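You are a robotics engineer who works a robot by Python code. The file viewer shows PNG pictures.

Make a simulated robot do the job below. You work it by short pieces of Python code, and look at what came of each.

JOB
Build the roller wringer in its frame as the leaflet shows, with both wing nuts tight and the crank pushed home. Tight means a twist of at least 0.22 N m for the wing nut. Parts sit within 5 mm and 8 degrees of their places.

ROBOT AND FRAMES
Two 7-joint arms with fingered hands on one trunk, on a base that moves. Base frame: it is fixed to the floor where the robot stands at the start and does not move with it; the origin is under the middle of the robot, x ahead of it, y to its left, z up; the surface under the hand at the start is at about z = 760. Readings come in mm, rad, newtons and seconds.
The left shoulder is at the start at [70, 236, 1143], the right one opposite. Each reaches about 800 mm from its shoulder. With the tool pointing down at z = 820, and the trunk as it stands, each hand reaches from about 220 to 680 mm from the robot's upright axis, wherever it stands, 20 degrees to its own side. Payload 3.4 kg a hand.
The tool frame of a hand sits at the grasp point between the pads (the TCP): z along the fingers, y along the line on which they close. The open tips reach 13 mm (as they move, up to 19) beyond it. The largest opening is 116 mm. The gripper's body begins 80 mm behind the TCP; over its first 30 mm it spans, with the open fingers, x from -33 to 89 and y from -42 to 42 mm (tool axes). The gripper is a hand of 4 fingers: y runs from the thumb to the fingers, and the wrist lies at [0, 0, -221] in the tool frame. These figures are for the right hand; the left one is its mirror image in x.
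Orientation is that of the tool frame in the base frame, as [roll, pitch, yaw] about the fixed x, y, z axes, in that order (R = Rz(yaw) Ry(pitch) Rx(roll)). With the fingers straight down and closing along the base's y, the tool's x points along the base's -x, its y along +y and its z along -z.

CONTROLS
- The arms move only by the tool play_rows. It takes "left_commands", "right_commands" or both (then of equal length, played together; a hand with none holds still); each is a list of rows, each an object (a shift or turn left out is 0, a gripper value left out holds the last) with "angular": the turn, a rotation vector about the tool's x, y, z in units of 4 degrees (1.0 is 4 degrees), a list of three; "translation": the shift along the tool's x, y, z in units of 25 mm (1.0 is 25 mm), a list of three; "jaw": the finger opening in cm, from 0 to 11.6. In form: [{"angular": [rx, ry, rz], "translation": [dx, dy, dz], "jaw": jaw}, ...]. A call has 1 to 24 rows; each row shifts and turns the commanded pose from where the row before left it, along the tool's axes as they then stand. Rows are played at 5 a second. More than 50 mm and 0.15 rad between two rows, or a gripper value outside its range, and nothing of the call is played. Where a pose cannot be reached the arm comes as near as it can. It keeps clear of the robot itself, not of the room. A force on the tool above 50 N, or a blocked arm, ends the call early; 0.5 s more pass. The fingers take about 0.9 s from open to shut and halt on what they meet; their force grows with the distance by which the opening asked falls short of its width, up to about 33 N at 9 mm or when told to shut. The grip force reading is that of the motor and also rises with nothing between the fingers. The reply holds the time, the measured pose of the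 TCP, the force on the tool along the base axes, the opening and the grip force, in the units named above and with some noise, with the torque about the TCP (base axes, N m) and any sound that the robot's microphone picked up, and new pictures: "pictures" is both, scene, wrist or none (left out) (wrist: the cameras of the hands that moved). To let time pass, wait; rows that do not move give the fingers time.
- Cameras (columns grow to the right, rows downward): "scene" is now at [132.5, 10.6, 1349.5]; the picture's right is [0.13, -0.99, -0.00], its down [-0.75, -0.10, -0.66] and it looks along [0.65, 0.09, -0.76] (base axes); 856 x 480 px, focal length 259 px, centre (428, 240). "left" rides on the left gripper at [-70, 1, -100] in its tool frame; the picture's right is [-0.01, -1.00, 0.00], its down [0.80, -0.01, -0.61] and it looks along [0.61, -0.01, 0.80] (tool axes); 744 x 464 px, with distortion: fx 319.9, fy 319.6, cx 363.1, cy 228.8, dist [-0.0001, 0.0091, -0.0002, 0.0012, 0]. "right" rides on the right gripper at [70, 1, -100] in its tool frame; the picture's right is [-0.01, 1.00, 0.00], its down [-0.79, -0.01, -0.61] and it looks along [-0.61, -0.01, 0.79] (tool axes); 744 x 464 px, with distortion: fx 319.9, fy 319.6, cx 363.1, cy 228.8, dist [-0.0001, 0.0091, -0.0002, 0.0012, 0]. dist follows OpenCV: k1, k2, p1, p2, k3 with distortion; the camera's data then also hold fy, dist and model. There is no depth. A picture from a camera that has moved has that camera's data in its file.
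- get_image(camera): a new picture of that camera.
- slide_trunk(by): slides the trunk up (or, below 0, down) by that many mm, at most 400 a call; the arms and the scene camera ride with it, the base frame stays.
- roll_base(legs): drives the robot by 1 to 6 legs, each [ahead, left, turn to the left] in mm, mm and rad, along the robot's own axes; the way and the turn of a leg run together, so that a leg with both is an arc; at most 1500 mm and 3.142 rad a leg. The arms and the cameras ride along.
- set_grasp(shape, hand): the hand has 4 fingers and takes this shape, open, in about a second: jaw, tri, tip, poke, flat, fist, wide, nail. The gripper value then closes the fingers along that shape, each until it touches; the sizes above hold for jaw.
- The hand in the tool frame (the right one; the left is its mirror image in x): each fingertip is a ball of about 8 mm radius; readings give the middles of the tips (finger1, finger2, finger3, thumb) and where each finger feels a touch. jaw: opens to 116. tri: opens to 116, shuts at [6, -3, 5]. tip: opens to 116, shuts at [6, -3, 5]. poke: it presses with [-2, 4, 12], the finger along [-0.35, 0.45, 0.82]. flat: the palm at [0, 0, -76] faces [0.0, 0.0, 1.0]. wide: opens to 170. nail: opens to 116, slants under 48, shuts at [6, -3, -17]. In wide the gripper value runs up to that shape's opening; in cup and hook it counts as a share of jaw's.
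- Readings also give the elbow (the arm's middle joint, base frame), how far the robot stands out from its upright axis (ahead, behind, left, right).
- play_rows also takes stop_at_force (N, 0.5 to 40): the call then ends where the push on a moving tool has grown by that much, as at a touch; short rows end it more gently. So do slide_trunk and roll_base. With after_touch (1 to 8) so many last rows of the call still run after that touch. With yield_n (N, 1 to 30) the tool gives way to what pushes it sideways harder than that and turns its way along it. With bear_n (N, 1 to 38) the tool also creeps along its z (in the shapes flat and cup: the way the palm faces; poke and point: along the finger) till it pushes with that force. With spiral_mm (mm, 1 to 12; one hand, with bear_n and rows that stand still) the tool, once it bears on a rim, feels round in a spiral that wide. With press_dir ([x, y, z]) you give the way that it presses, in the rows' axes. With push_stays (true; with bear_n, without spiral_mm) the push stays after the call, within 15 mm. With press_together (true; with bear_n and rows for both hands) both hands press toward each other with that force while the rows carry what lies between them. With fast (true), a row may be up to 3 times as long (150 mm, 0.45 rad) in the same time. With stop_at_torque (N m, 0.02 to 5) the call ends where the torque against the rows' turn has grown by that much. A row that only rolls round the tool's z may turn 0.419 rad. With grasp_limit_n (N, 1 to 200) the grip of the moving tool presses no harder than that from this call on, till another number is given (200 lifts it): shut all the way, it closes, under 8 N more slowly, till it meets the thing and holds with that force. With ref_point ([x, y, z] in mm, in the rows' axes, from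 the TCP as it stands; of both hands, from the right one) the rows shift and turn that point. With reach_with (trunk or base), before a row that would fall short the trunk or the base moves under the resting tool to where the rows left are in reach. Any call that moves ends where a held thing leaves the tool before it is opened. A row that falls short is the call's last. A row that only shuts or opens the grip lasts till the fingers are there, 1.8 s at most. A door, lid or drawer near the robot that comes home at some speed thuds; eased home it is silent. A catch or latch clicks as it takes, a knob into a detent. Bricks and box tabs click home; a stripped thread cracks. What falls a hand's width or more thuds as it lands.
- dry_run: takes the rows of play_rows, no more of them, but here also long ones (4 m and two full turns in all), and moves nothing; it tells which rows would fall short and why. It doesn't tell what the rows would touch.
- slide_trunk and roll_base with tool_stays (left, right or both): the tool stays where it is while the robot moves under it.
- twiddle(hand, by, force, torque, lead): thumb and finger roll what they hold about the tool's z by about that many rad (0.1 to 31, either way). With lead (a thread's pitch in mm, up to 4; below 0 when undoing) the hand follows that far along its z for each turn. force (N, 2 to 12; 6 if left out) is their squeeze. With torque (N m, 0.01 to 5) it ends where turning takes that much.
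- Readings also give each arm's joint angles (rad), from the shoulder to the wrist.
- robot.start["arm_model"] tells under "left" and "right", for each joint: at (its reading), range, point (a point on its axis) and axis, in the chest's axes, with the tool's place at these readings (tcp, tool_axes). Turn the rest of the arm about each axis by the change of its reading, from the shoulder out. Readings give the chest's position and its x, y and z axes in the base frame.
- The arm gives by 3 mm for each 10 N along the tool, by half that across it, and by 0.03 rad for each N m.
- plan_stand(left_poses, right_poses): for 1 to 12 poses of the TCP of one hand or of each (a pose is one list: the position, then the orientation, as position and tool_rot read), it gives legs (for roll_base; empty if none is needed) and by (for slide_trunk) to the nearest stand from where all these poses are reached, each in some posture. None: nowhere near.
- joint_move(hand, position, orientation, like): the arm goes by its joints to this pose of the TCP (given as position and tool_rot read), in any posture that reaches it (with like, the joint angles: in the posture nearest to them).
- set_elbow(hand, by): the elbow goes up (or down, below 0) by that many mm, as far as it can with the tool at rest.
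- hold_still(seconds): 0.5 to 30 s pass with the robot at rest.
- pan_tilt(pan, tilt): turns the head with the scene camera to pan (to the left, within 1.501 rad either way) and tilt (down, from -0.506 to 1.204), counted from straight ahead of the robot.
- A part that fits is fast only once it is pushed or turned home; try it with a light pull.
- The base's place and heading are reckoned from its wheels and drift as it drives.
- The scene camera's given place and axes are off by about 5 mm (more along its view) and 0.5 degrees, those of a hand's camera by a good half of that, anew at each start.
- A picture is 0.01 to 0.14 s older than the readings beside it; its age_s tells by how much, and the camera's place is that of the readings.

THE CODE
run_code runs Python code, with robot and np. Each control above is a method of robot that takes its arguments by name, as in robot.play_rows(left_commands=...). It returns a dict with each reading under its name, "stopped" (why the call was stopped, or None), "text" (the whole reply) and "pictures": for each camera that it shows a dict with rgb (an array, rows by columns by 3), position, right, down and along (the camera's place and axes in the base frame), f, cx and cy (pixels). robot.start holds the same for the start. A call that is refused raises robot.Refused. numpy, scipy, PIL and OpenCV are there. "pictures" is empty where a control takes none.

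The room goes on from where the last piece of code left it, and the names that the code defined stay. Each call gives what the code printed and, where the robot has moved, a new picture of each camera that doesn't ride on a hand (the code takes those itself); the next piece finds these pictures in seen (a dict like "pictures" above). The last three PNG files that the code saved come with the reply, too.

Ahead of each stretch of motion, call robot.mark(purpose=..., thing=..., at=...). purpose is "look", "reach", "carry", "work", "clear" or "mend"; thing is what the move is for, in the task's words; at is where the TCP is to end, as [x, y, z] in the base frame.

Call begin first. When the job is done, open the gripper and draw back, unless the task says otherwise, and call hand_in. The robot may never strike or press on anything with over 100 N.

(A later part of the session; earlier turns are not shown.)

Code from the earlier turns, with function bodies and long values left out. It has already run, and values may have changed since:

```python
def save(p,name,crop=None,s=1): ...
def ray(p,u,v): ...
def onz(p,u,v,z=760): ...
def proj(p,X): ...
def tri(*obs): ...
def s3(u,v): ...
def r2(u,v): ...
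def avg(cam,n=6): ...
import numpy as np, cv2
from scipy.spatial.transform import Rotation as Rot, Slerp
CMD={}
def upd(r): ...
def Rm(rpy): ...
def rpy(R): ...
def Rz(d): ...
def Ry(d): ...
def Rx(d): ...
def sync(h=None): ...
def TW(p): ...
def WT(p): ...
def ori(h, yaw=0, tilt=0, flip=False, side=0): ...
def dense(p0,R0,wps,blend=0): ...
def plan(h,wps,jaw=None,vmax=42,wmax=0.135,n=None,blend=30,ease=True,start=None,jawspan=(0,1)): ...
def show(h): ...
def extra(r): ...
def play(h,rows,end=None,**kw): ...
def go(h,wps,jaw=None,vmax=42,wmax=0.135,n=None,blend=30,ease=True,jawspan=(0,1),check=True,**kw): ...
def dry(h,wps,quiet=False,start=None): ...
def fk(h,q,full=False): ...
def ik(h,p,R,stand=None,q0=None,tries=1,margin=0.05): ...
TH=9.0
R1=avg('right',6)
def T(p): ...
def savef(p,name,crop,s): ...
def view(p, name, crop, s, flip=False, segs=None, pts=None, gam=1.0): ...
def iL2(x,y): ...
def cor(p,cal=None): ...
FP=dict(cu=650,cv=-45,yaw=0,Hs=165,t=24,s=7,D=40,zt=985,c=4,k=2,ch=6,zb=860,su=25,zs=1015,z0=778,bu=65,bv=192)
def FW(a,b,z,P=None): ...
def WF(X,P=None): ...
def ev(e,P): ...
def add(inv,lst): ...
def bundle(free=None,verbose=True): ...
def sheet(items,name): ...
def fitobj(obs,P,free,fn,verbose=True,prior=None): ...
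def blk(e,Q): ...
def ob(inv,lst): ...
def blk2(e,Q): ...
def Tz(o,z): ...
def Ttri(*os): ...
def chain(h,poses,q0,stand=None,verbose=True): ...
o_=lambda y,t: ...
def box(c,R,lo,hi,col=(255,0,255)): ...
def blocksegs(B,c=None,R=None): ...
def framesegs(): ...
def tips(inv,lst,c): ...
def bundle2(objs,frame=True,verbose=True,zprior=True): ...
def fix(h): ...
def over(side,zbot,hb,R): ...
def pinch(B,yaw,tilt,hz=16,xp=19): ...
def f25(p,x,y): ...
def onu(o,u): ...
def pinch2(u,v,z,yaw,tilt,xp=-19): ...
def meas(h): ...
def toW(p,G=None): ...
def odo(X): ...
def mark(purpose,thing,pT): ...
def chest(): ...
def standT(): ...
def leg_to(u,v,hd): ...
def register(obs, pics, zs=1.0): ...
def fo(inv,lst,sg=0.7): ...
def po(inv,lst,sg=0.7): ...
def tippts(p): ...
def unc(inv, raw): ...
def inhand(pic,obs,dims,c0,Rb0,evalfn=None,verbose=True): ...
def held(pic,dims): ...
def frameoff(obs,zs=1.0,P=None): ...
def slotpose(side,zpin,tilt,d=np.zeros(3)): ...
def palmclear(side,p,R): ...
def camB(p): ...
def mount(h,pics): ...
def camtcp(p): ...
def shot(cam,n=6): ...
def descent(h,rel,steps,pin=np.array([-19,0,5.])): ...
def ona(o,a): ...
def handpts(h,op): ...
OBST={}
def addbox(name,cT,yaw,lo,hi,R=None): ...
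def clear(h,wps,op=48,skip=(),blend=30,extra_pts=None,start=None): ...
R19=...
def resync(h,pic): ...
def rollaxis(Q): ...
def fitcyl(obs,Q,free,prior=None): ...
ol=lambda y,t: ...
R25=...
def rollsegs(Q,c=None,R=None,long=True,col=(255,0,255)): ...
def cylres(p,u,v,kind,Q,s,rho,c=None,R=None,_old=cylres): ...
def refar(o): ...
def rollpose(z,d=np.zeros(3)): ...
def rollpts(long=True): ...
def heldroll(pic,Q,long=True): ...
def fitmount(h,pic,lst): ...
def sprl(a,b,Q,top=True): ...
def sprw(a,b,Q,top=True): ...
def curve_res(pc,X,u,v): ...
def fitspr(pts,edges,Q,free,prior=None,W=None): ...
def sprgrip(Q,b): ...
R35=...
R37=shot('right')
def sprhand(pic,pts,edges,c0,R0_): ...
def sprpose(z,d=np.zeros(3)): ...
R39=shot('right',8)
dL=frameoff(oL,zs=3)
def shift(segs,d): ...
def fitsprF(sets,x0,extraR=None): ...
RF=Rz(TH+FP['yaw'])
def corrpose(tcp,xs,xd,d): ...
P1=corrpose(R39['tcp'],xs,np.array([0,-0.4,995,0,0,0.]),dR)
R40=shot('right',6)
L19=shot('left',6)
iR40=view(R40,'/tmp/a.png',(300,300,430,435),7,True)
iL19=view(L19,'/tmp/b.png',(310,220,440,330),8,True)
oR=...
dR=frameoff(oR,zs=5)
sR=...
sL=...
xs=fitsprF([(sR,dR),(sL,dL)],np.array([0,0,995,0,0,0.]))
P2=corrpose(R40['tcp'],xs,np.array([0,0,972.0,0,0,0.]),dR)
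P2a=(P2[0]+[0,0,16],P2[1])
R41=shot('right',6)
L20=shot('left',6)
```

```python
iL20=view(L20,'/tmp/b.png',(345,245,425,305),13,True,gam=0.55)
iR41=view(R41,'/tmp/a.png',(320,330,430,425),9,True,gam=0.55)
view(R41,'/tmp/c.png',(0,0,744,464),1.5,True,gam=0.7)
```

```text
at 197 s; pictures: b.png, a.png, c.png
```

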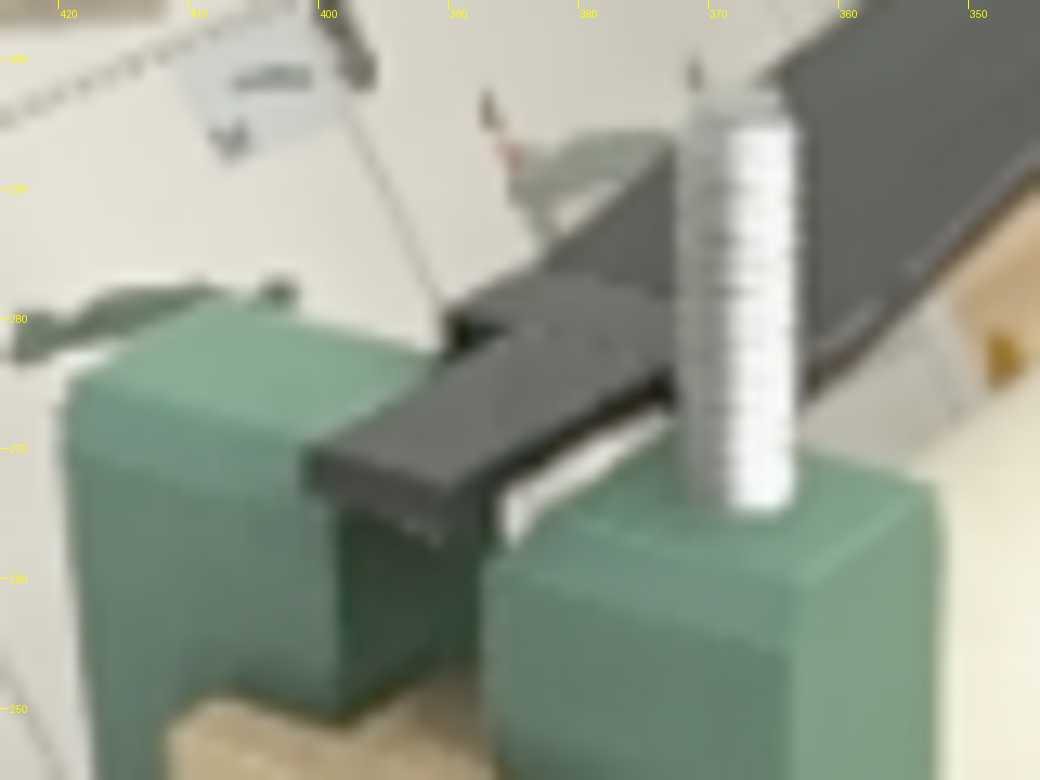

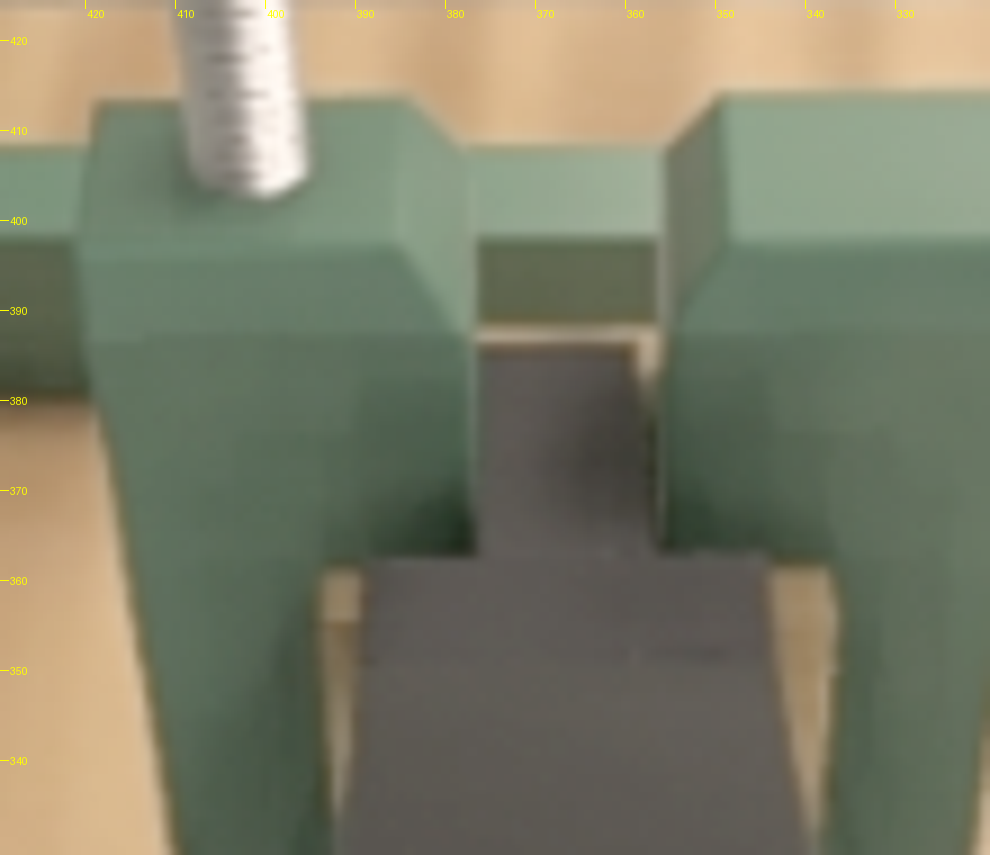

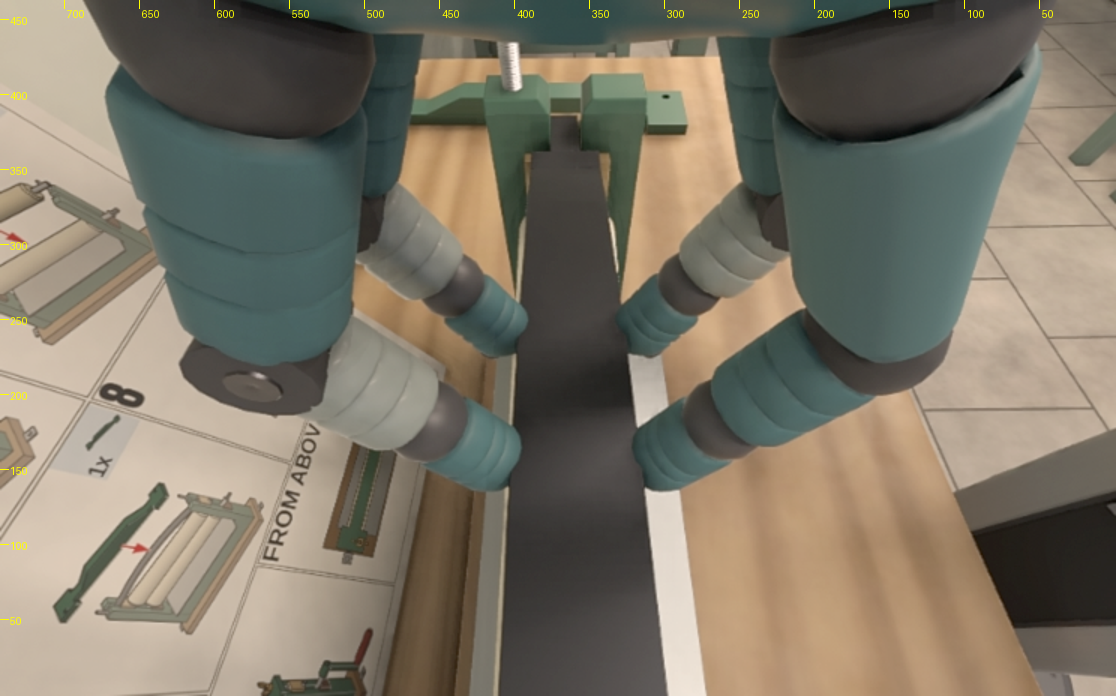

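```python
oR=ob(iR41,[(76,250,'(D,Ri-k,zt)'),(93,100,'(D,Ro+k,zt)'),(408,96,'(s+c,Ro+k,zt)'),(718,92,'(-s-c,Ro+k,zt)'),(397,246,'(s+c,Ri-k,zt)'),(733,245,'(-s-c,Ri-k,zt)'),(476,338,'(s,Ri,zc)'),(661,335,'(-s,Ri,zc)'),(86,343,'(D,Ri,zc)')])
dR=frameoff(oR,zs=5)
sR=ob(iR41,[(634,343,'(-wt,-Le,1)'),(768,552,'(-Wb,-Ls,1)'),(363,555,'(Wb,-Ls,1)')])
sL=ob(iL20,[(305,452,'(wt,Le,1)'),(446,488,'(-wt,Le,1)'),(305,490,'(wt,Le,0)'),(443,532,'(-wt,Le,0)'),(450,315,'(Wb,Ls,1)'),(452,352,'(Wb,Ls,0)'),(668,368,'(-wt,Ls,1)'),(668,405,'(-wt,Ls,0)')])
xs=fitsprF([(sR,dR),(sL,dL)],np.array([0,0,985,3,0,0.]))
for q in [(322,568),(830,566)]:
    p,u,v=iR41(*q); pc=cor(p); d=ray(pc,u,v); o_f=WF(pc['position']-TW(dR)); df=RF.T@d
    Ri=-FP['Hs']+FP['t']/2; print('block top at post face',o_f+df*(Ri-o_f[1])/df[1])
```

```text
frame seen off by [-1.32  1.94  5.09] rms 0.5627405296764871
spring in frame [ -0.47   0.2  979.94   4.11  -0.26   0.32] res [-0.1 -0.3  0.1  0.4  0.1 -0.1 -0.1 -0.2  0.7 -0.2  0.5 -0.2 -0.5 -0.4 -0.3  0.5  0.5  0.6 -0.5  0.   0.2  0.1 -0.9]
180 [ -1.51 179.74 992.84]
152 [ -1.35 151.81 990.84]
-152 [   0.41 -151.4   969.04]
-180 [   0.58 -179.33  967.03]
Traceback (most recent call last):
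  File "code91", line 7, in <module>
    p,u,v=iR41(*q); pc=cor(p); d=ray(pc,u,v); o_f=WF(pc['position']-TW(dR)); df=RF.T@d
                                                                                ~~~~^~
ValueError: matmul: Input operand 1 has a mismatch in its core dimension 0, with gufunc signature (n?,k),(k,m?)->(n?,m?) (size 2 is different from 3)
at 197 s; pictures: none, as the robot has not moved
```

```python
resync('right',R41)
p0,R0_=R41['tcp']
sh=RF@np.array([0.3,-2.8,0])
piv=FW(0,-178,968)+TW(dR)
def rotabout(p,R,piv,ax,deg):
    Q=Rot.from_rotvec(np.radians(deg)*np.asarray(ax,float)).as_matrix(); return piv+Q@(p-piv),Q@R
axA=RF@np.array([1.,0,0])
Pa=(p0+sh,R0_); Pb=rotabout(p0+sh,R0_,piv+sh,axA,-1.5)
mark('mend','leaf spring',WT(Pb[0]))
r=go('right',[Pa,Pb],n=5,blend=1,stop_at_force=6)
R42=shot('right',6); L21=shot('left',6)
iR42=view(R42,'/tmp/a.png',(320,330,430,425),9,True,gam=0.55)
iL21=view(L21,'/tmp/b.png',(345,235,425,305),12,True,gam=0.55)
print(WT(R42['tcp'][0]),WT(Pb[0]),WT(p0))
```

```text
> right_touch: [[18.3, 13.8, 4.7], [-19.3, 14.0, 4.4], [-18.8, -14.4, 3.5], [18.6, -14.3, 4.0]]
  > right joints allow a turn about the tool's z of: [1.571, -4.363]
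right T [654.38 -84.22 996.94] z [0.008, 0.063, -0.998] y [1.0, -0.015, 0.007] F [ 0.34  0.25 -1.8 ] M [-0.1, -0.06, -0.08] open 26.2 gf 17.8 q [1.63, 0.719, -1.408, 1.784, 1.665, -1.693, 1.358] t 198.7
[654.57 -81.39 999.06] [653.41 -81.1  999.84] [ 653.12  -79.04 1003.74]
at 199 s; pictures: scene, a.png, b.png
```

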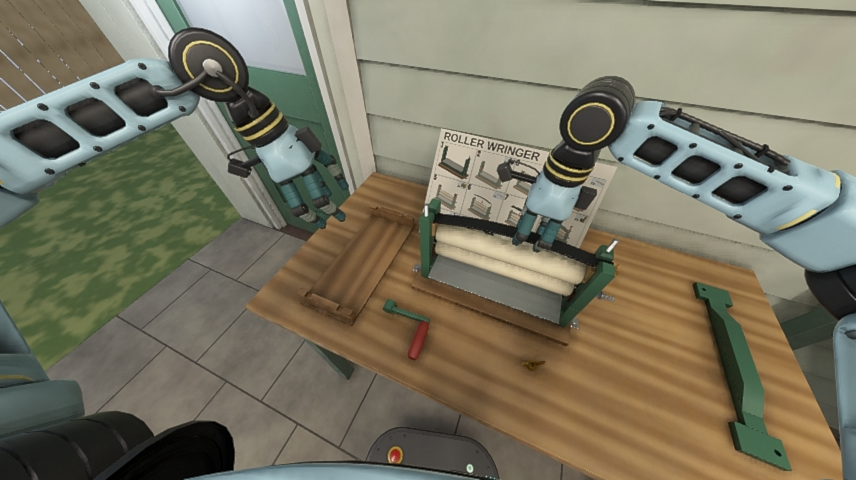

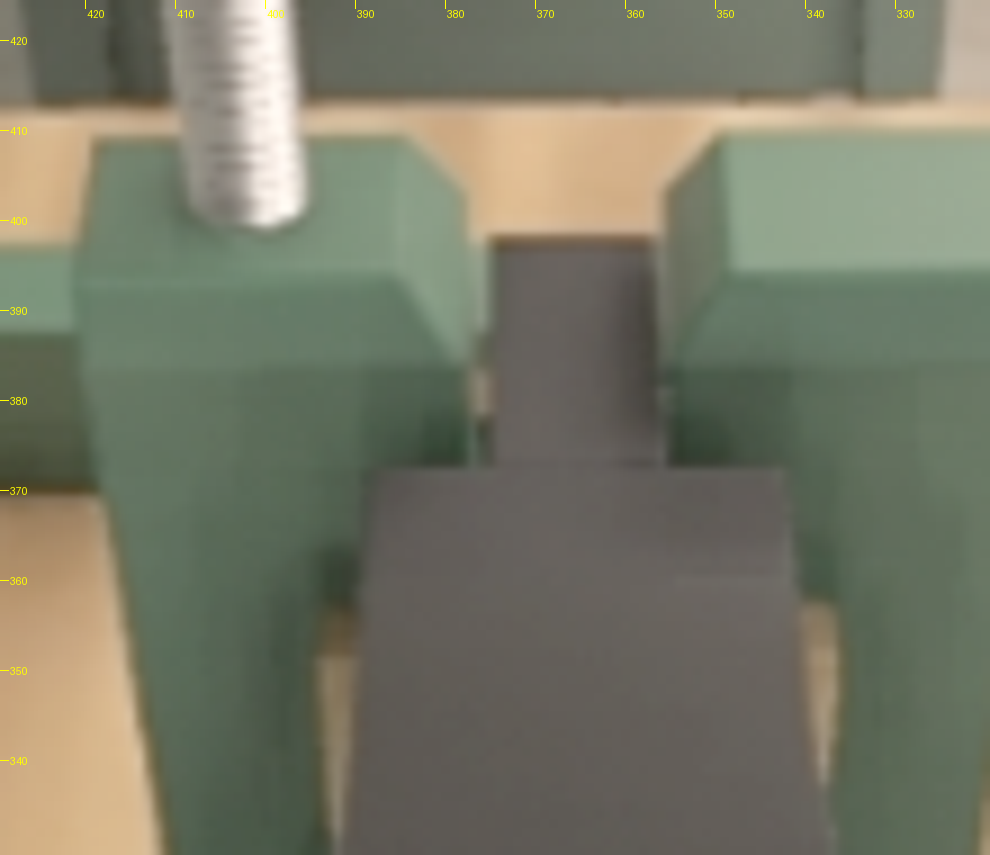

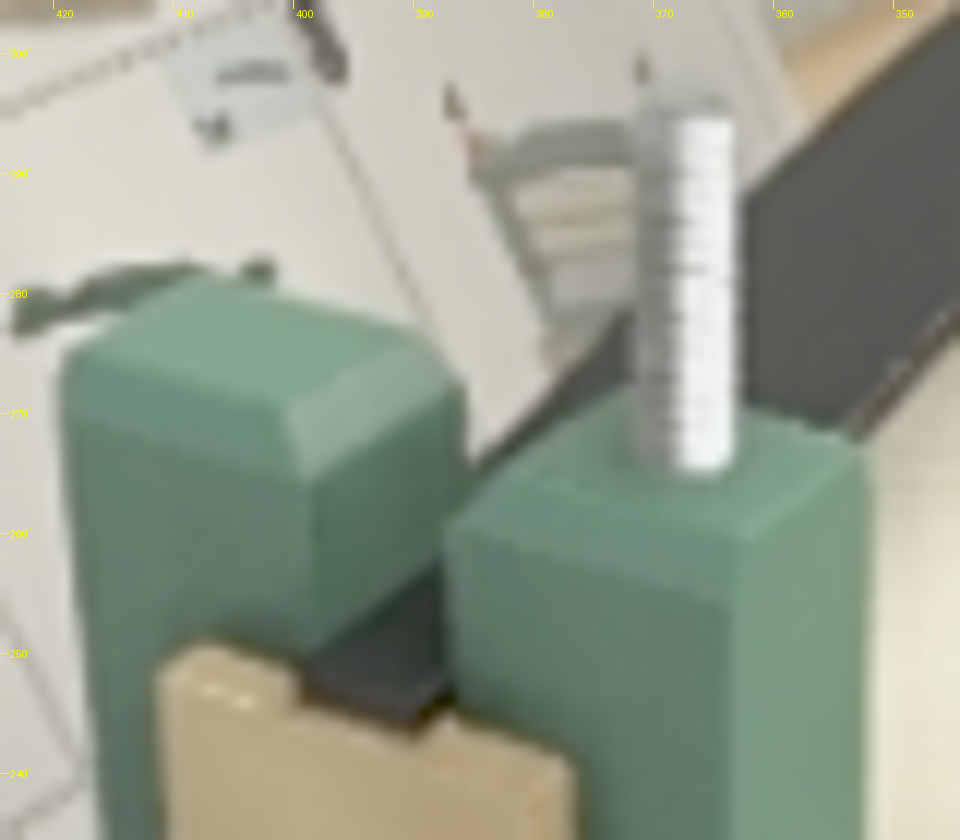

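```python
resync('right',R42)
p0,R0_=R42['tcp']
Pc=(p0+RF@np.array([0,0.7,-8]),R0_)
mark('carry','leaf spring',WT(Pc[0]))
r=go('right',[Pc],n=4,stop_at_force=4)
R43=shot('right',6); L22=shot('left',6)
iR43=view(R43,'/tmp/a.png',(320,330,430,435),8,True,gam=0.55)
iL22=view(L22,'/tmp/b.png',(345,235,425,305),12,True,gam=0.55)
print(WT(R43['tcp'][0]),WT(Pc[0]),WT(p0))
```

```text
> right_touch: [[19.3, 13.6, 4.1], [-19.5, 14.5, 4.2], [-19.1, -13.5, 4.0], [18.6, -14.3, 3.9]]
  > right joints allow a turn about the tool's z of: [1.571, -4.363]
  > stopped in row 4 (right hand): the force on the tool changed by as much as was asked; the commanded pose now lies on the row's line, as far along as the tool got
right T [655.54 -83.89 991.24] z [0.008, 0.068, -0.998] y [1.0, -0.014, 0.008] F [ 0.72 -1.84 -0.3 ] M [0.04, -0.03, -0.07] open 26.2 gf 18.1 q [1.618, 0.721, -1.412, 1.789, 1.653, -1.681, 1.354] t 200.2
[654.74 -81.27 992.23] [654.58 -80.69 991.06] [654.57 -81.39 999.06]
at 200 s; pictures: scene, a.png, b.png
```

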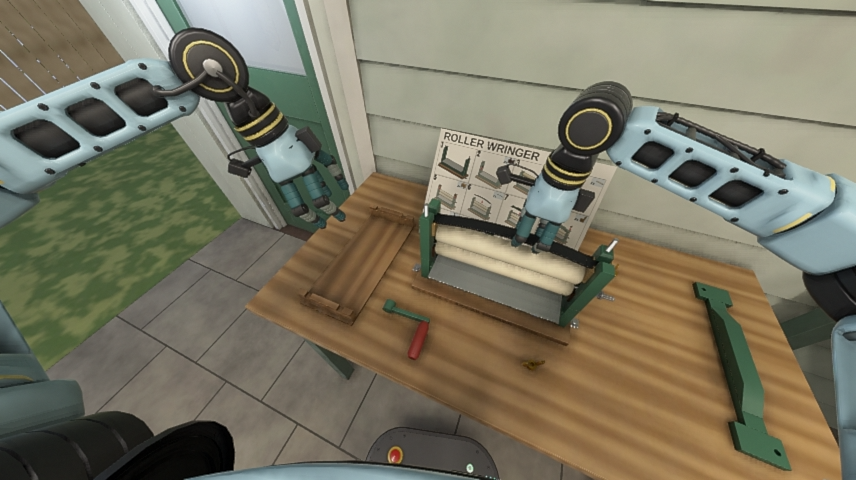

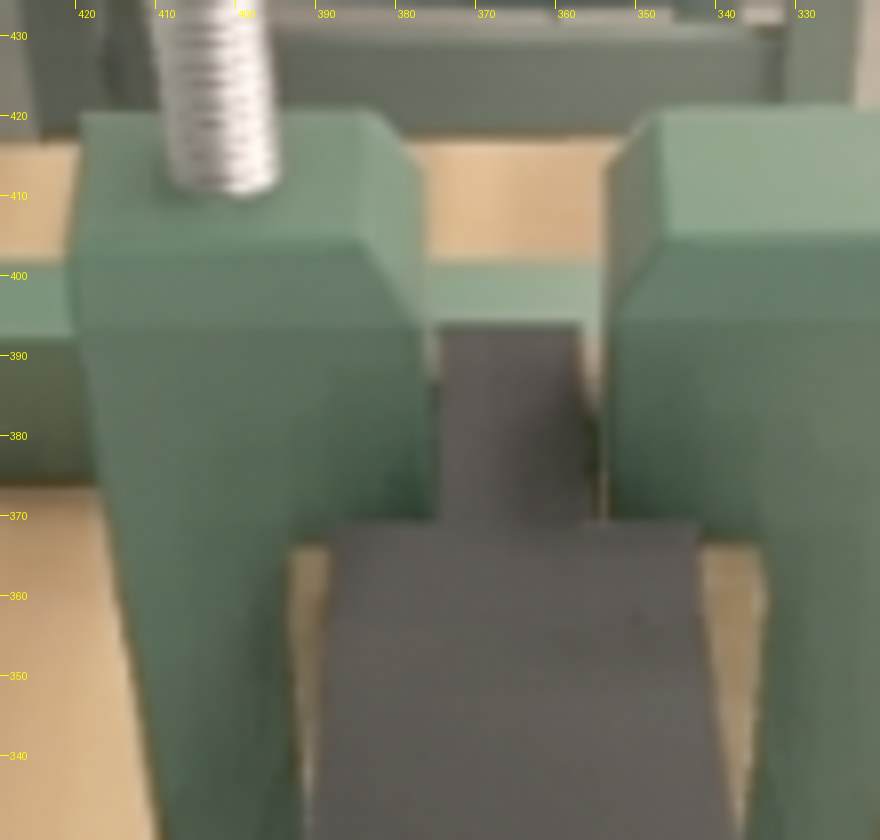

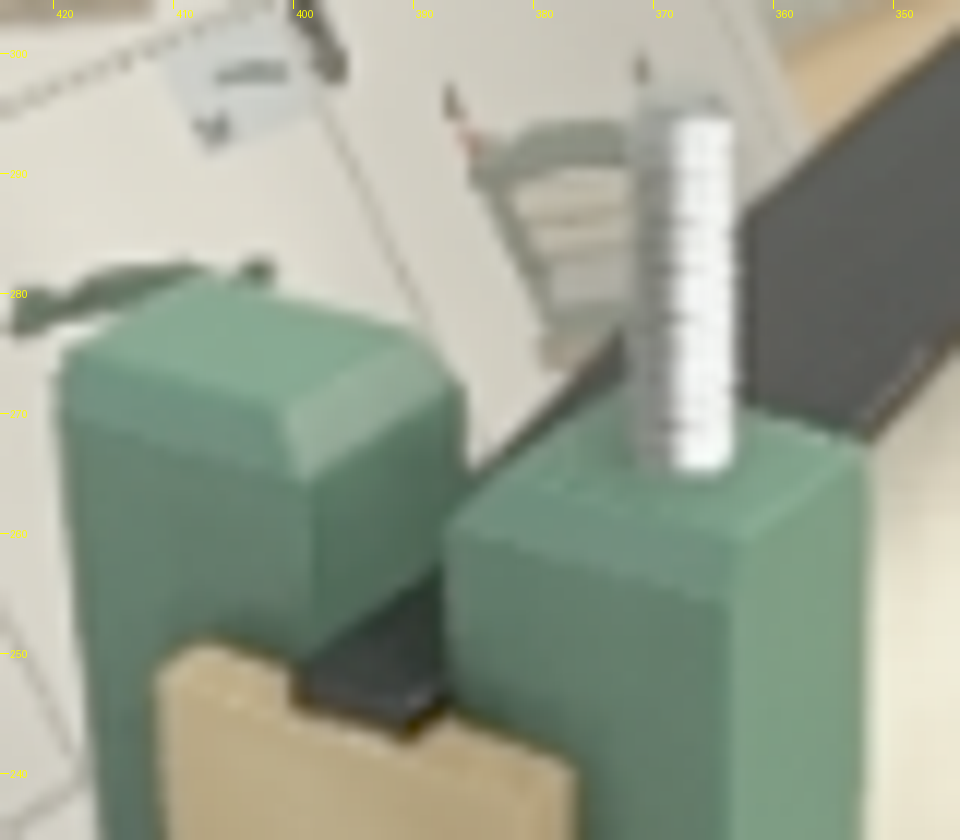

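```python
S13=shot('scene',10)
def around(pic,name,XT,pad,maxs=8,flip=False,size=1100,**kw):
    q=proj(cor(pic),np.array([TW(x) for x in XT]));H,W=pic['rgb'].shape[:2]
    x0,y0=np.maximum(q.min(0)-pad,0).astype(int);x1,y1=np.minimum(q.max(0)+pad,[W,H]).astype(int)
    s=min(maxs,int(size/max(x1-x0,y1-y0)*2)/2)
    print(name,(x0,y0,x1,y1),s)
    return unc(view(cor(pic),name,(int(x0),int(y0),int(x1),int(y1)),s,flip,**kw),pic)
BB=[(520,-600,762),(890,-600,762),(520,-525,762),(890,-525,762),(705,-560,810)]
for n in sorted([k for k in globals() if k[0] in 'RSL' and k[1:].isdigit() and isinstance(globals()[k],dict)],key=lambda k:(k[0],int(k[1:]))):
    p_=globals()[n]
    try:
        pc=cor(p_);X=np.array([TW(x) for x in BB]);dep=(X-pc['position'])@pc['along'];q=proj(pc,X);H,W=p_['rgb'].shape[:2]
        ins=((q[:,0]>0)&(q[:,0]<W)&(q[:,1]>0)&(q[:,1]<H)&(dep>0)).sum()
        if ins>=3: print(n,ins,np.round(WT(pc['position'])),np.round(np.linalg.norm(X[-1]-pc['position'])))
    except Exception as e: pass
iS13=around(S13,'/tmp/a.png',BB,10)
iR37=around(R37,'/tmp/b.png',BB,10,flip=True)
iR35=around(R35,'/tmp/c.png',BB,10,flip=True)
```

```text
L7 5 [ 652.   15. 1116.] 653.0
L8 5 [653.  14. 995.] 605.0
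L11 5 [ 654.   16. 1109.] 650.0
L12 5 [ 655.   16. 1036.] 620.0
L13 5 [ 497.  340. 1122.] 975.0
L14 5 [ 499.  339. 1121.] 974.0
L15 5 [ 499.  339. 1121.] 974.0
L16 5 [ 498.  339. 1120.] 973.0
L17 5 [ 497.  340. 1121.] 974.0
L18 5 [ 497.  340. 1121.] 974.0
L19 5 [ 497.  340. 1121.] 974.0
L20 5 [ 497.  340. 1121.] 974.0
L21 5 [ 497.  340. 1121.] 974.0
L22 5 [ 497.  340. 1121.] 974.0
R0 5 [ 280. -284. 1290.] 698.0
R1 3 [ 515. -386. 1289.] 544.0
R14 3 [ 548. -214. 1112.] 485.0
R19 3 [ 843. -374.  940.] 265.0
R21 3 [ 551. -215. 1113.] 485.0
R25 3 [ 547. -418. 1137.] 390.0
R26 3 [ 548. -418. 1137.] 390.0
R27 3 [ 547. -418. 1137.] 390.0
R28 3 [ 545. -417. 1138.] 392.0
R31 4 [ 457. -495.  947.] 291.0
R32 4 [ 470. -490.  874.] 254.0
R33 3 [ 553. -214. 1126.] 493.0
R38 5 [ 657.  -21. 1125.] 626.0
R39 5 [ 657.  -21. 1125.] 626.0
R40 5 [ 655.  -22. 1121.] 624.0
R41 5 [ 655.  -23. 1105.] 614.0
R42 5 [ 656.  -22. 1098.] 612.0
R43 5 [ 656.  -22. 1092.] 609.0
S0 5 [ 132.  -10. 1351.] 961.0
S1 5 [ 325. -138. 1351.] 784.0
S2 5 [ 326. -137. 1353.] 786.0
S3 5 [ 326. -137. 1350.] 784.0
S5 3 [ 310. -242. 1350.] 740.0
S6 3 [ 310. -243. 1350.] 740.0
S7 5 [ 291.  -34. 1351.] 861.0
S8 5 [ 295.  -36. 1351.] 858.0
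S9 5 [ 294.  -36. 1350.] 858.0
S10 5 [ 295.  -36. 1350.] 857.0
S11 5 [ 294.  -36. 1350.] 857.0
S12 5 [ 292.  -33. 1348.] 858.0
S13 5 [ 293.  -33. 1350.] 860.0
/tmp/a.png (np.int64(677), np.int64(270), np.int64(797), np.int64(477)) 5.0
/tmp/b.png (np.int64(422), np.int64(226), np.int64(744), np.int64(361)) 3.0
/tmp/c.png (np.int64(446), np.int64(267), np.int64(744), np.int64(402)) 3.5
at 200 s; pictures: a.png, b.png, c.png
```

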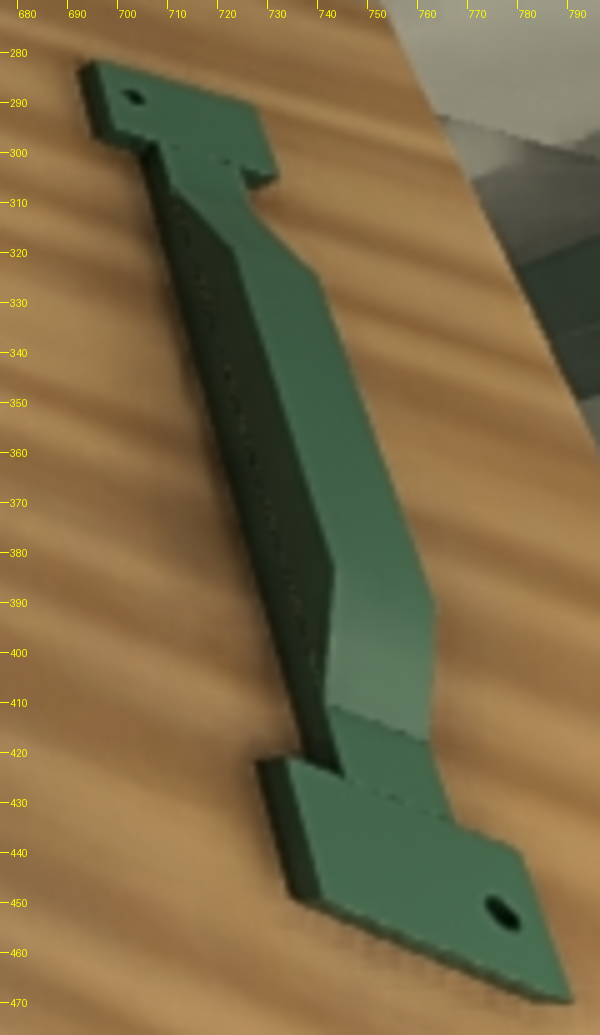

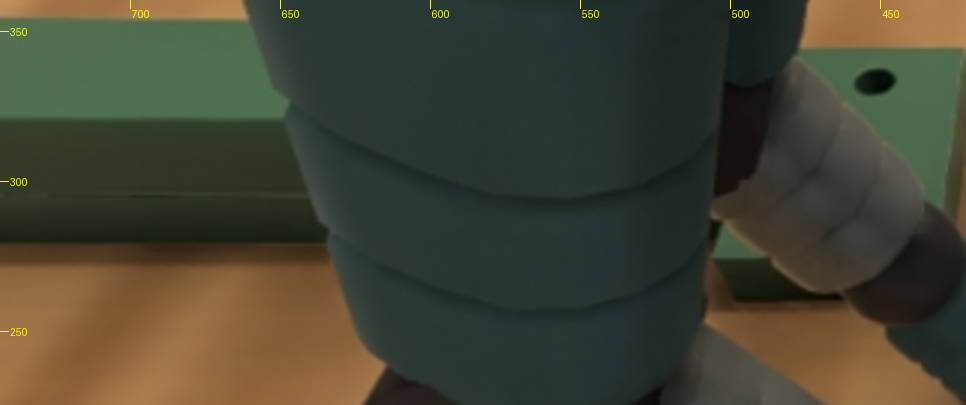

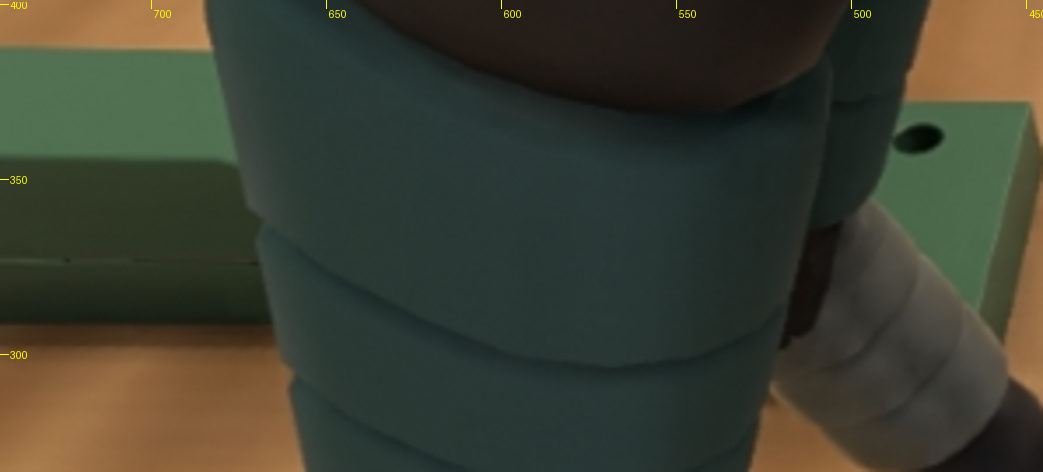

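```python
iR19=around(R19,'/tmp/a.png',BB,10,flip=True)
iR25=around(R25,'/tmp/b.png',BB,10,flip=True)
iR1=around(R1,'/tmp/c.png',BB,10,flip=True)
```

```text
/tmp/a.png (np.int64(0), np.int64(12), np.int64(381), np.int64(265)) 2.5
/tmp/b.png (np.int64(85), np.int64(0), np.int64(323), np.int64(201)) 4.5
/tmp/c.png (np.int64(189), np.int64(0), np.int64(305), np.int64(228)) 4.5
at 200 s; pictures: a.png, b.png, c.png
```

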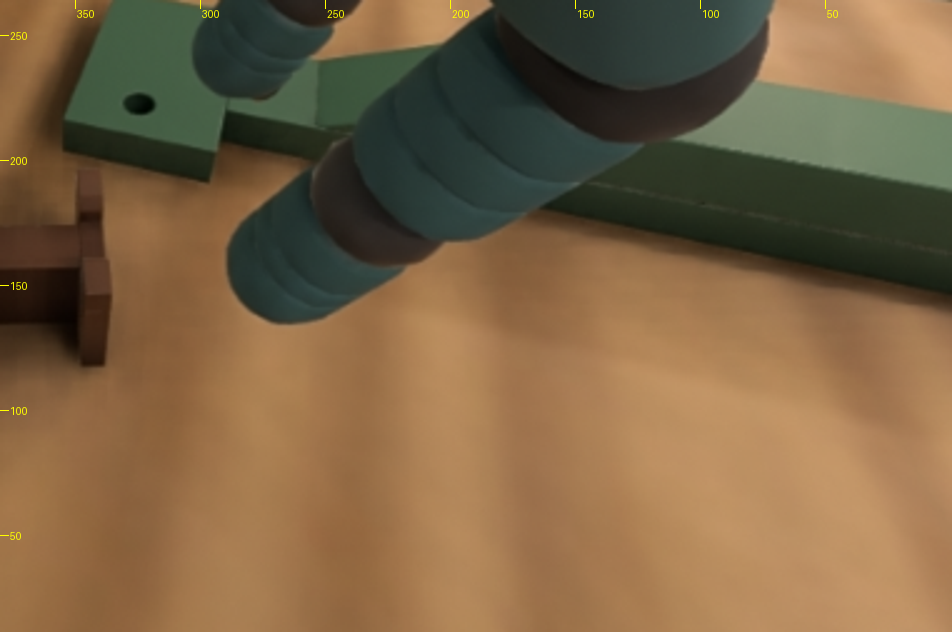

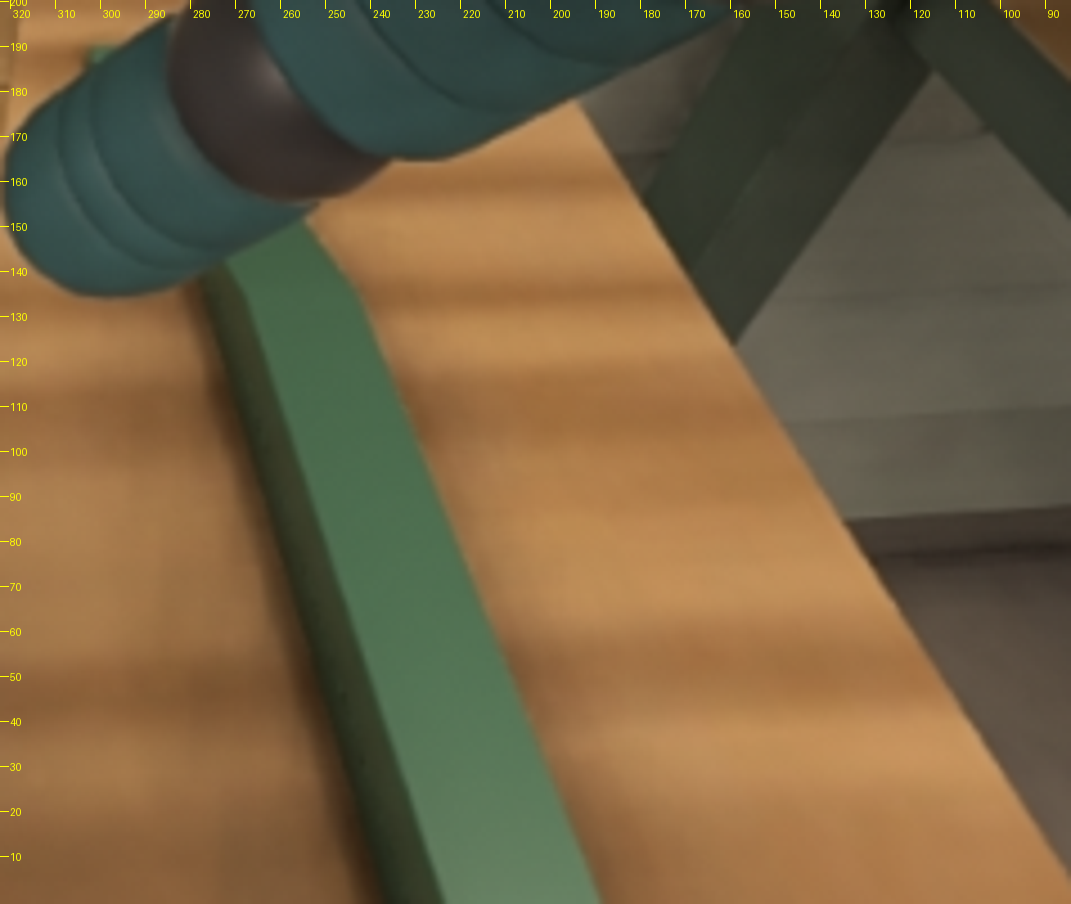

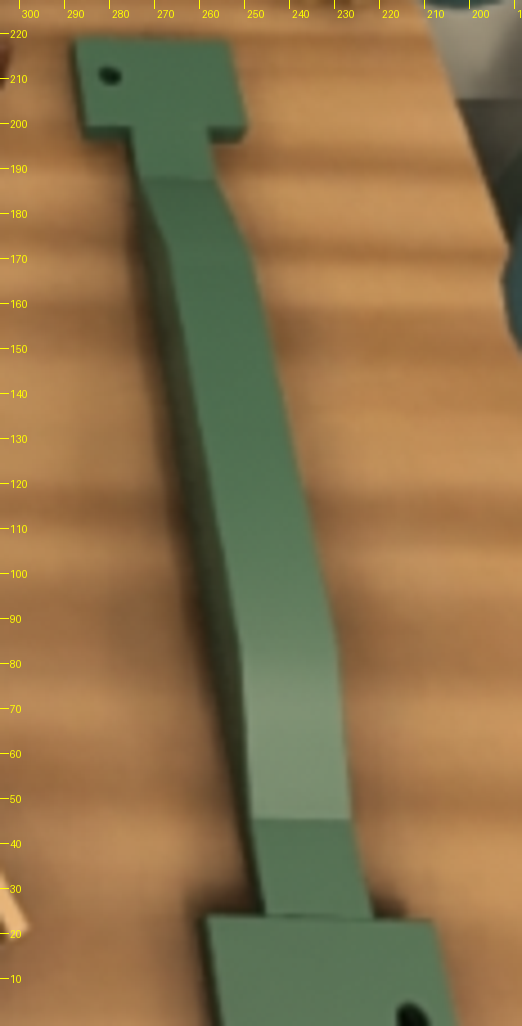

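```python
BP=dict(u=705,v=-562,z=762,yaw=0,Lo=182,Li=144,W=32,tp=12,w=14,L1=120,L0=70,H=36,Lh=163.75,yh=21)
def barw(e,Q): return TW(np.array([Q['u'],Q['v'],Q['z']])+Rz(Q['yaw'])@np.array(eval(e,{},dict(Q)),float))
oS=ob(iS13,[(95,60,'(Lo,W,tp)'),(255,105,'(Lo,-W,tp)'),(277,178,'(Li,-W,tp)'),(112,132,'(Li,W,tp)'),(133,97,'(Lh,yh,tp)'),(77,70,'(Lo,W,0)'),(235,250,'(L0,w,H)'),(319,277,'(L0,-w,H)'),(335,567,'(-L0,w,H)'),(436,605,'(-L0,-w,H)'),(326,703,'(-L1,w,tp)'),(428,740,'(-L1,-w,tp)'),(286,756,'(-Li,W,tp)'),(256,762,'(-Li,W,0)'),(325,898,'(-Lo,W,tp)'),(293,898,'(-Lo,W,0)'),(573,1000,'(-Lo,-W,tp)'),(521,851,'(-Li,-W,tp)'),(502,913,'(-Lh,-yh,tp)')])
o1=ob(iR1,[(76,40,'(Lo,W,tp)'),(229,41,'(Lo,-W,tp)'),(247,129,'(Li,-W,tp)'),(86,127,'(Li,W,tp)'),(110,75,'(Lh,yh,tp)'),(139,176,'(L1,w,tp)'),(216,178,'(L1,-w,tp)'),(252,818,'(-L1,w,tp)'),(351,821,'(-L1,-w,tp)'),(206,914,'(-Li,W,tp)'),(433,922,'(-Li,-W,tp)'),(412,1019,'(-Lh,-yh,tp)')])
o19=ob(iR19,[(65,119,'(Lo,W,tp)'),(64,149,'(Lo,W,0)'),(216,152,'(Li,W,tp)'),(209,182,'(Li,W,0)'),(139,103,'(Lh,yh,tp)'),(316,126,'(L1,w,tp)'),(319,61,'(L1,-w,tp)')])
o35=ob(iR35,[(918,139,'(-Lh,-yh,tp)'),(1030,102,'(-Lo,-W,tp)'),(222,159,'(-L0,w,H)')])+ob(iR37,[(874,81,'(-Lh,-yh,tp)'),(963,49,'(-Lo,-W,tp)')])
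fr=[k for k in BP if k!='z']
print('scene only');fitobj(oS,dict(BP),fr,barw)
print('all');fitobj(oS+o1+o19+o35,BP,list(BP),barw)
for nm,o_x in (('S',oS),('R1',o1),('R19',o19),('R35',o35)):
    print(nm,end=' ');Q=fitobj(o_x,dict(BP),['u','v','yaw'],barw,verbose=False);print([round(Q[k],1) for k in ('u','v','yaw')])
```

```text
scene only
{'u': 698.12, 'v': -563.12, 'z': 762, 'yaw': -1.2, 'Lo': 183.04, 'Li': 139.72, 'W': 33.53, 'tp': 12.22, 'w': 15.26, 'L1': 113.25, 'L0': 68.99, 'H': 32.65, 'Lh': 164.19, 'yh': 20.71} rms 0.23 max 0.73
all
{'u': 695.55, 'v': -562.49, 'z': 765.15, 'yaw': -1.79, 'Lo': 183.45, 'Li': 139.57, 'W': 34.03, 'tp': 12.66, 'w': 14.55, 'L1': 113.78, 'L0': 69.14, 'H': 32.47, 'Lh': 164.34, 'yh': 22.33} rms 1.16 max 2.96
S [696.4, -560.4, -1.4]
R1 [695.3, -564.3, -1.8]
R19 [695.3, -560.7, -2.5]
R35 [694.9, -563.9, -1.8]
at 200 s; pictures: none, as the robot has not moved
```

```python
BP.update(u=696,v=-562.3,z=762,yaw=-1.6,Lo=183.1,Li=139.7,W=33.7,tp=12.2,w=15,L1=113.5,L0=69,H=32.5,Lh=164.2,yh=21)
resync('right',R43);p0,R0_=R43['tcp']
Rb=o_(BP['yaw'],0)
wps=[(p0+[0,0,62],R0_),(TW([672,-300,1066]),o_(-52,0)),(TW([692,-520,960]),o_(-8,0)),(TW([696,-562.3,868]),Rb)]
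print(dry('right',wps))
print([ (k,) for k in OBST] if isinstance(OBST,dict) else len(OBST))
print(clear('right',wps,56,30))
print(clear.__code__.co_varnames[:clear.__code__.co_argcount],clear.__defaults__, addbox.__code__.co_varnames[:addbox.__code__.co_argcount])
```

```text
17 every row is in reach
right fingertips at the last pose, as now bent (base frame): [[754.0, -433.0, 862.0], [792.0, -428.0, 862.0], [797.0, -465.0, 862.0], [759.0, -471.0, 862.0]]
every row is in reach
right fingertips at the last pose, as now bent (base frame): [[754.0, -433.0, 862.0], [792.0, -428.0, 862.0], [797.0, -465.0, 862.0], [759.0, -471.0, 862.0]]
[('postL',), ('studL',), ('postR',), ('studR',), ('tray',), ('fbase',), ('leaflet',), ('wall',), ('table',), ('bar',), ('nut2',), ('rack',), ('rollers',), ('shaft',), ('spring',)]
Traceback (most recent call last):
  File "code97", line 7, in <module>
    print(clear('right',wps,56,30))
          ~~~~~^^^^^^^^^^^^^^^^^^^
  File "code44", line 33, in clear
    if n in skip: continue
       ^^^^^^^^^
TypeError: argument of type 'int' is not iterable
at 200 s; pictures: scene
```

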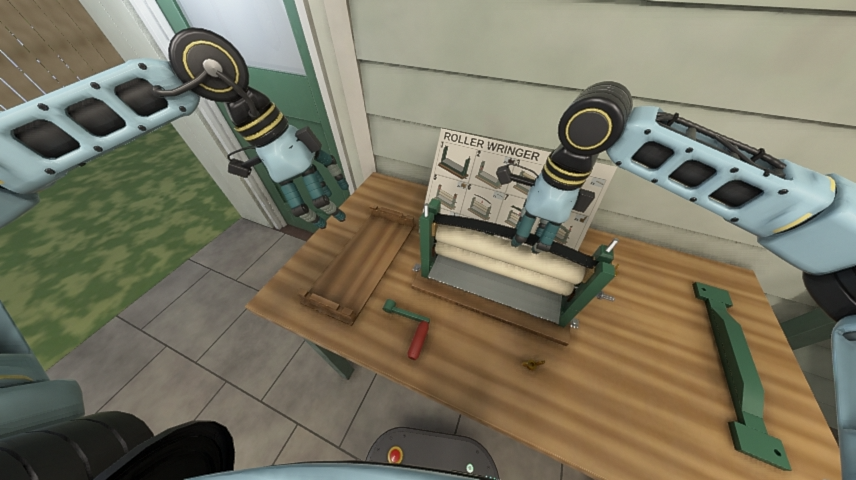

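```python
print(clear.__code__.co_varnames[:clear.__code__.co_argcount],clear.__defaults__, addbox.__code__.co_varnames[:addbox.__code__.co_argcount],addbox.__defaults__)
print(clear('right',wps,op=56,skip=('spring',)))
print(OBST['bar'],OBST['spring'])
```

```text
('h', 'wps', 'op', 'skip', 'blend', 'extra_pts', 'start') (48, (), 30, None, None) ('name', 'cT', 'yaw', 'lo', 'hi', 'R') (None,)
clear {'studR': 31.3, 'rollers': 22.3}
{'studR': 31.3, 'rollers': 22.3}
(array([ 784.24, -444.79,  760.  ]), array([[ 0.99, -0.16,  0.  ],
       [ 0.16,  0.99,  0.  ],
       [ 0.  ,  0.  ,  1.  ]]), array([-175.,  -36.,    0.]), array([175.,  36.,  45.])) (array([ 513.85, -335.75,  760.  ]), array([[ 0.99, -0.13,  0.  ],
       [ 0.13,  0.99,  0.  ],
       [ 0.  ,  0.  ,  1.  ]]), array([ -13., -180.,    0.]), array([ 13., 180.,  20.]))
at 200 s; pictures: none, as the robot has not moved
```

```python
del OBST['spring']
mark('clear','leaf spring',WT(p0)+[0,0,20])
r=play('right',[{'jaw':4.4}],CMD['right'],grasp_limit_n=200)
mark('reach','top bar',[696,-562.3,868])
r=go('right',wps,jaw=5.8,jawspan=(0.2,0.6))
R44=shot('right',6);S14=shot('scene',6);L23=shot('left',6)
def barsegs(Q,Wf=None):
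    Wf=Wf or (lambda x,y,z:barw(str((float(x),float(y),float(z))),Q));g=Q;out=[]
    for s_ in (1,-1):
        c_=[(s_*g['Li'],g['W']),(s_*g['Lo'],g['W']),(s_*g['Lo'],-g['W']),(s_*g['Li'],-g['W'])]
        out+=[(Wf(*c_[i],g['tp']),Wf(*c_[(i+1)%4],g['tp'])) for i in range(4)]
        out+=[(Wf(s_*g['Lh']+4.7*np.cos(t),s_*g['yh']+4.7*np.sin(t),g['tp']),Wf(s_*g['Lh']+4.7*np.cos(t+.5236),s_*g['yh']+4.7*np.sin(t+.5236),g['tp'])) for t in np.arange(12)*.5236]
        pr=[(-g['Li'],g['tp']),(-g['L1'],g['tp']),(-g['L0'],g['H']),(g['L0'],g['H']),(g['L1'],g['tp']),(g['Li'],g['tp'])]
        out+=[(Wf(pr[i][0],s_*g['w'],pr[i][1]),Wf(pr[i+1][0],s_*g['w'],pr[i+1][1])) for i in range(5)]
        out+=[(Wf(s_*x,g['w'],z),Wf(s_*x,-g['w'],z)) for x,z in ((g['L0'],g['H']),(g['L1'],g['tp']))]
    return out
iR44=unc(view(cor(R44),'/tmp/a.png',(222,0,522,464),2.2,True,segs=barsegs(BP)),R44)
view(L23,'/tmp/b.png',(200,200,460,400),4,True)
```

```text
> right joints allow a turn about the tool's z of: [1.571, -4.363]
right T [655.32 -83.35 990.94] z [0.008, 0.068, -0.998] y [1.0, -0.014, 0.008] F [-0.55  0.39 -0.5 ] M [0.01, -0.0, -0.03] open 44.9 gf 0.1 q [1.618, 0.719, -1.412, 1.787, 1.653, -1.681, 1.354] t 201.4
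  > right joints allow a turn about the tool's z of: [4.363, -1.396]
right T [ 693.94 -564.42  867.04] z [-0.003, -0.003, -1.0] y [0.034, 0.999, -0.004] F [0.11 0.69 0.3 ] M [-0.01, 0.0, 0.03] open 57.1 gf 0.1 q [1.258, 1.58, -1.433, 1.356, 1.607, -1.405, -1.499] t 206.1
at 206 s; pictures: scene, a.png, b.png
```

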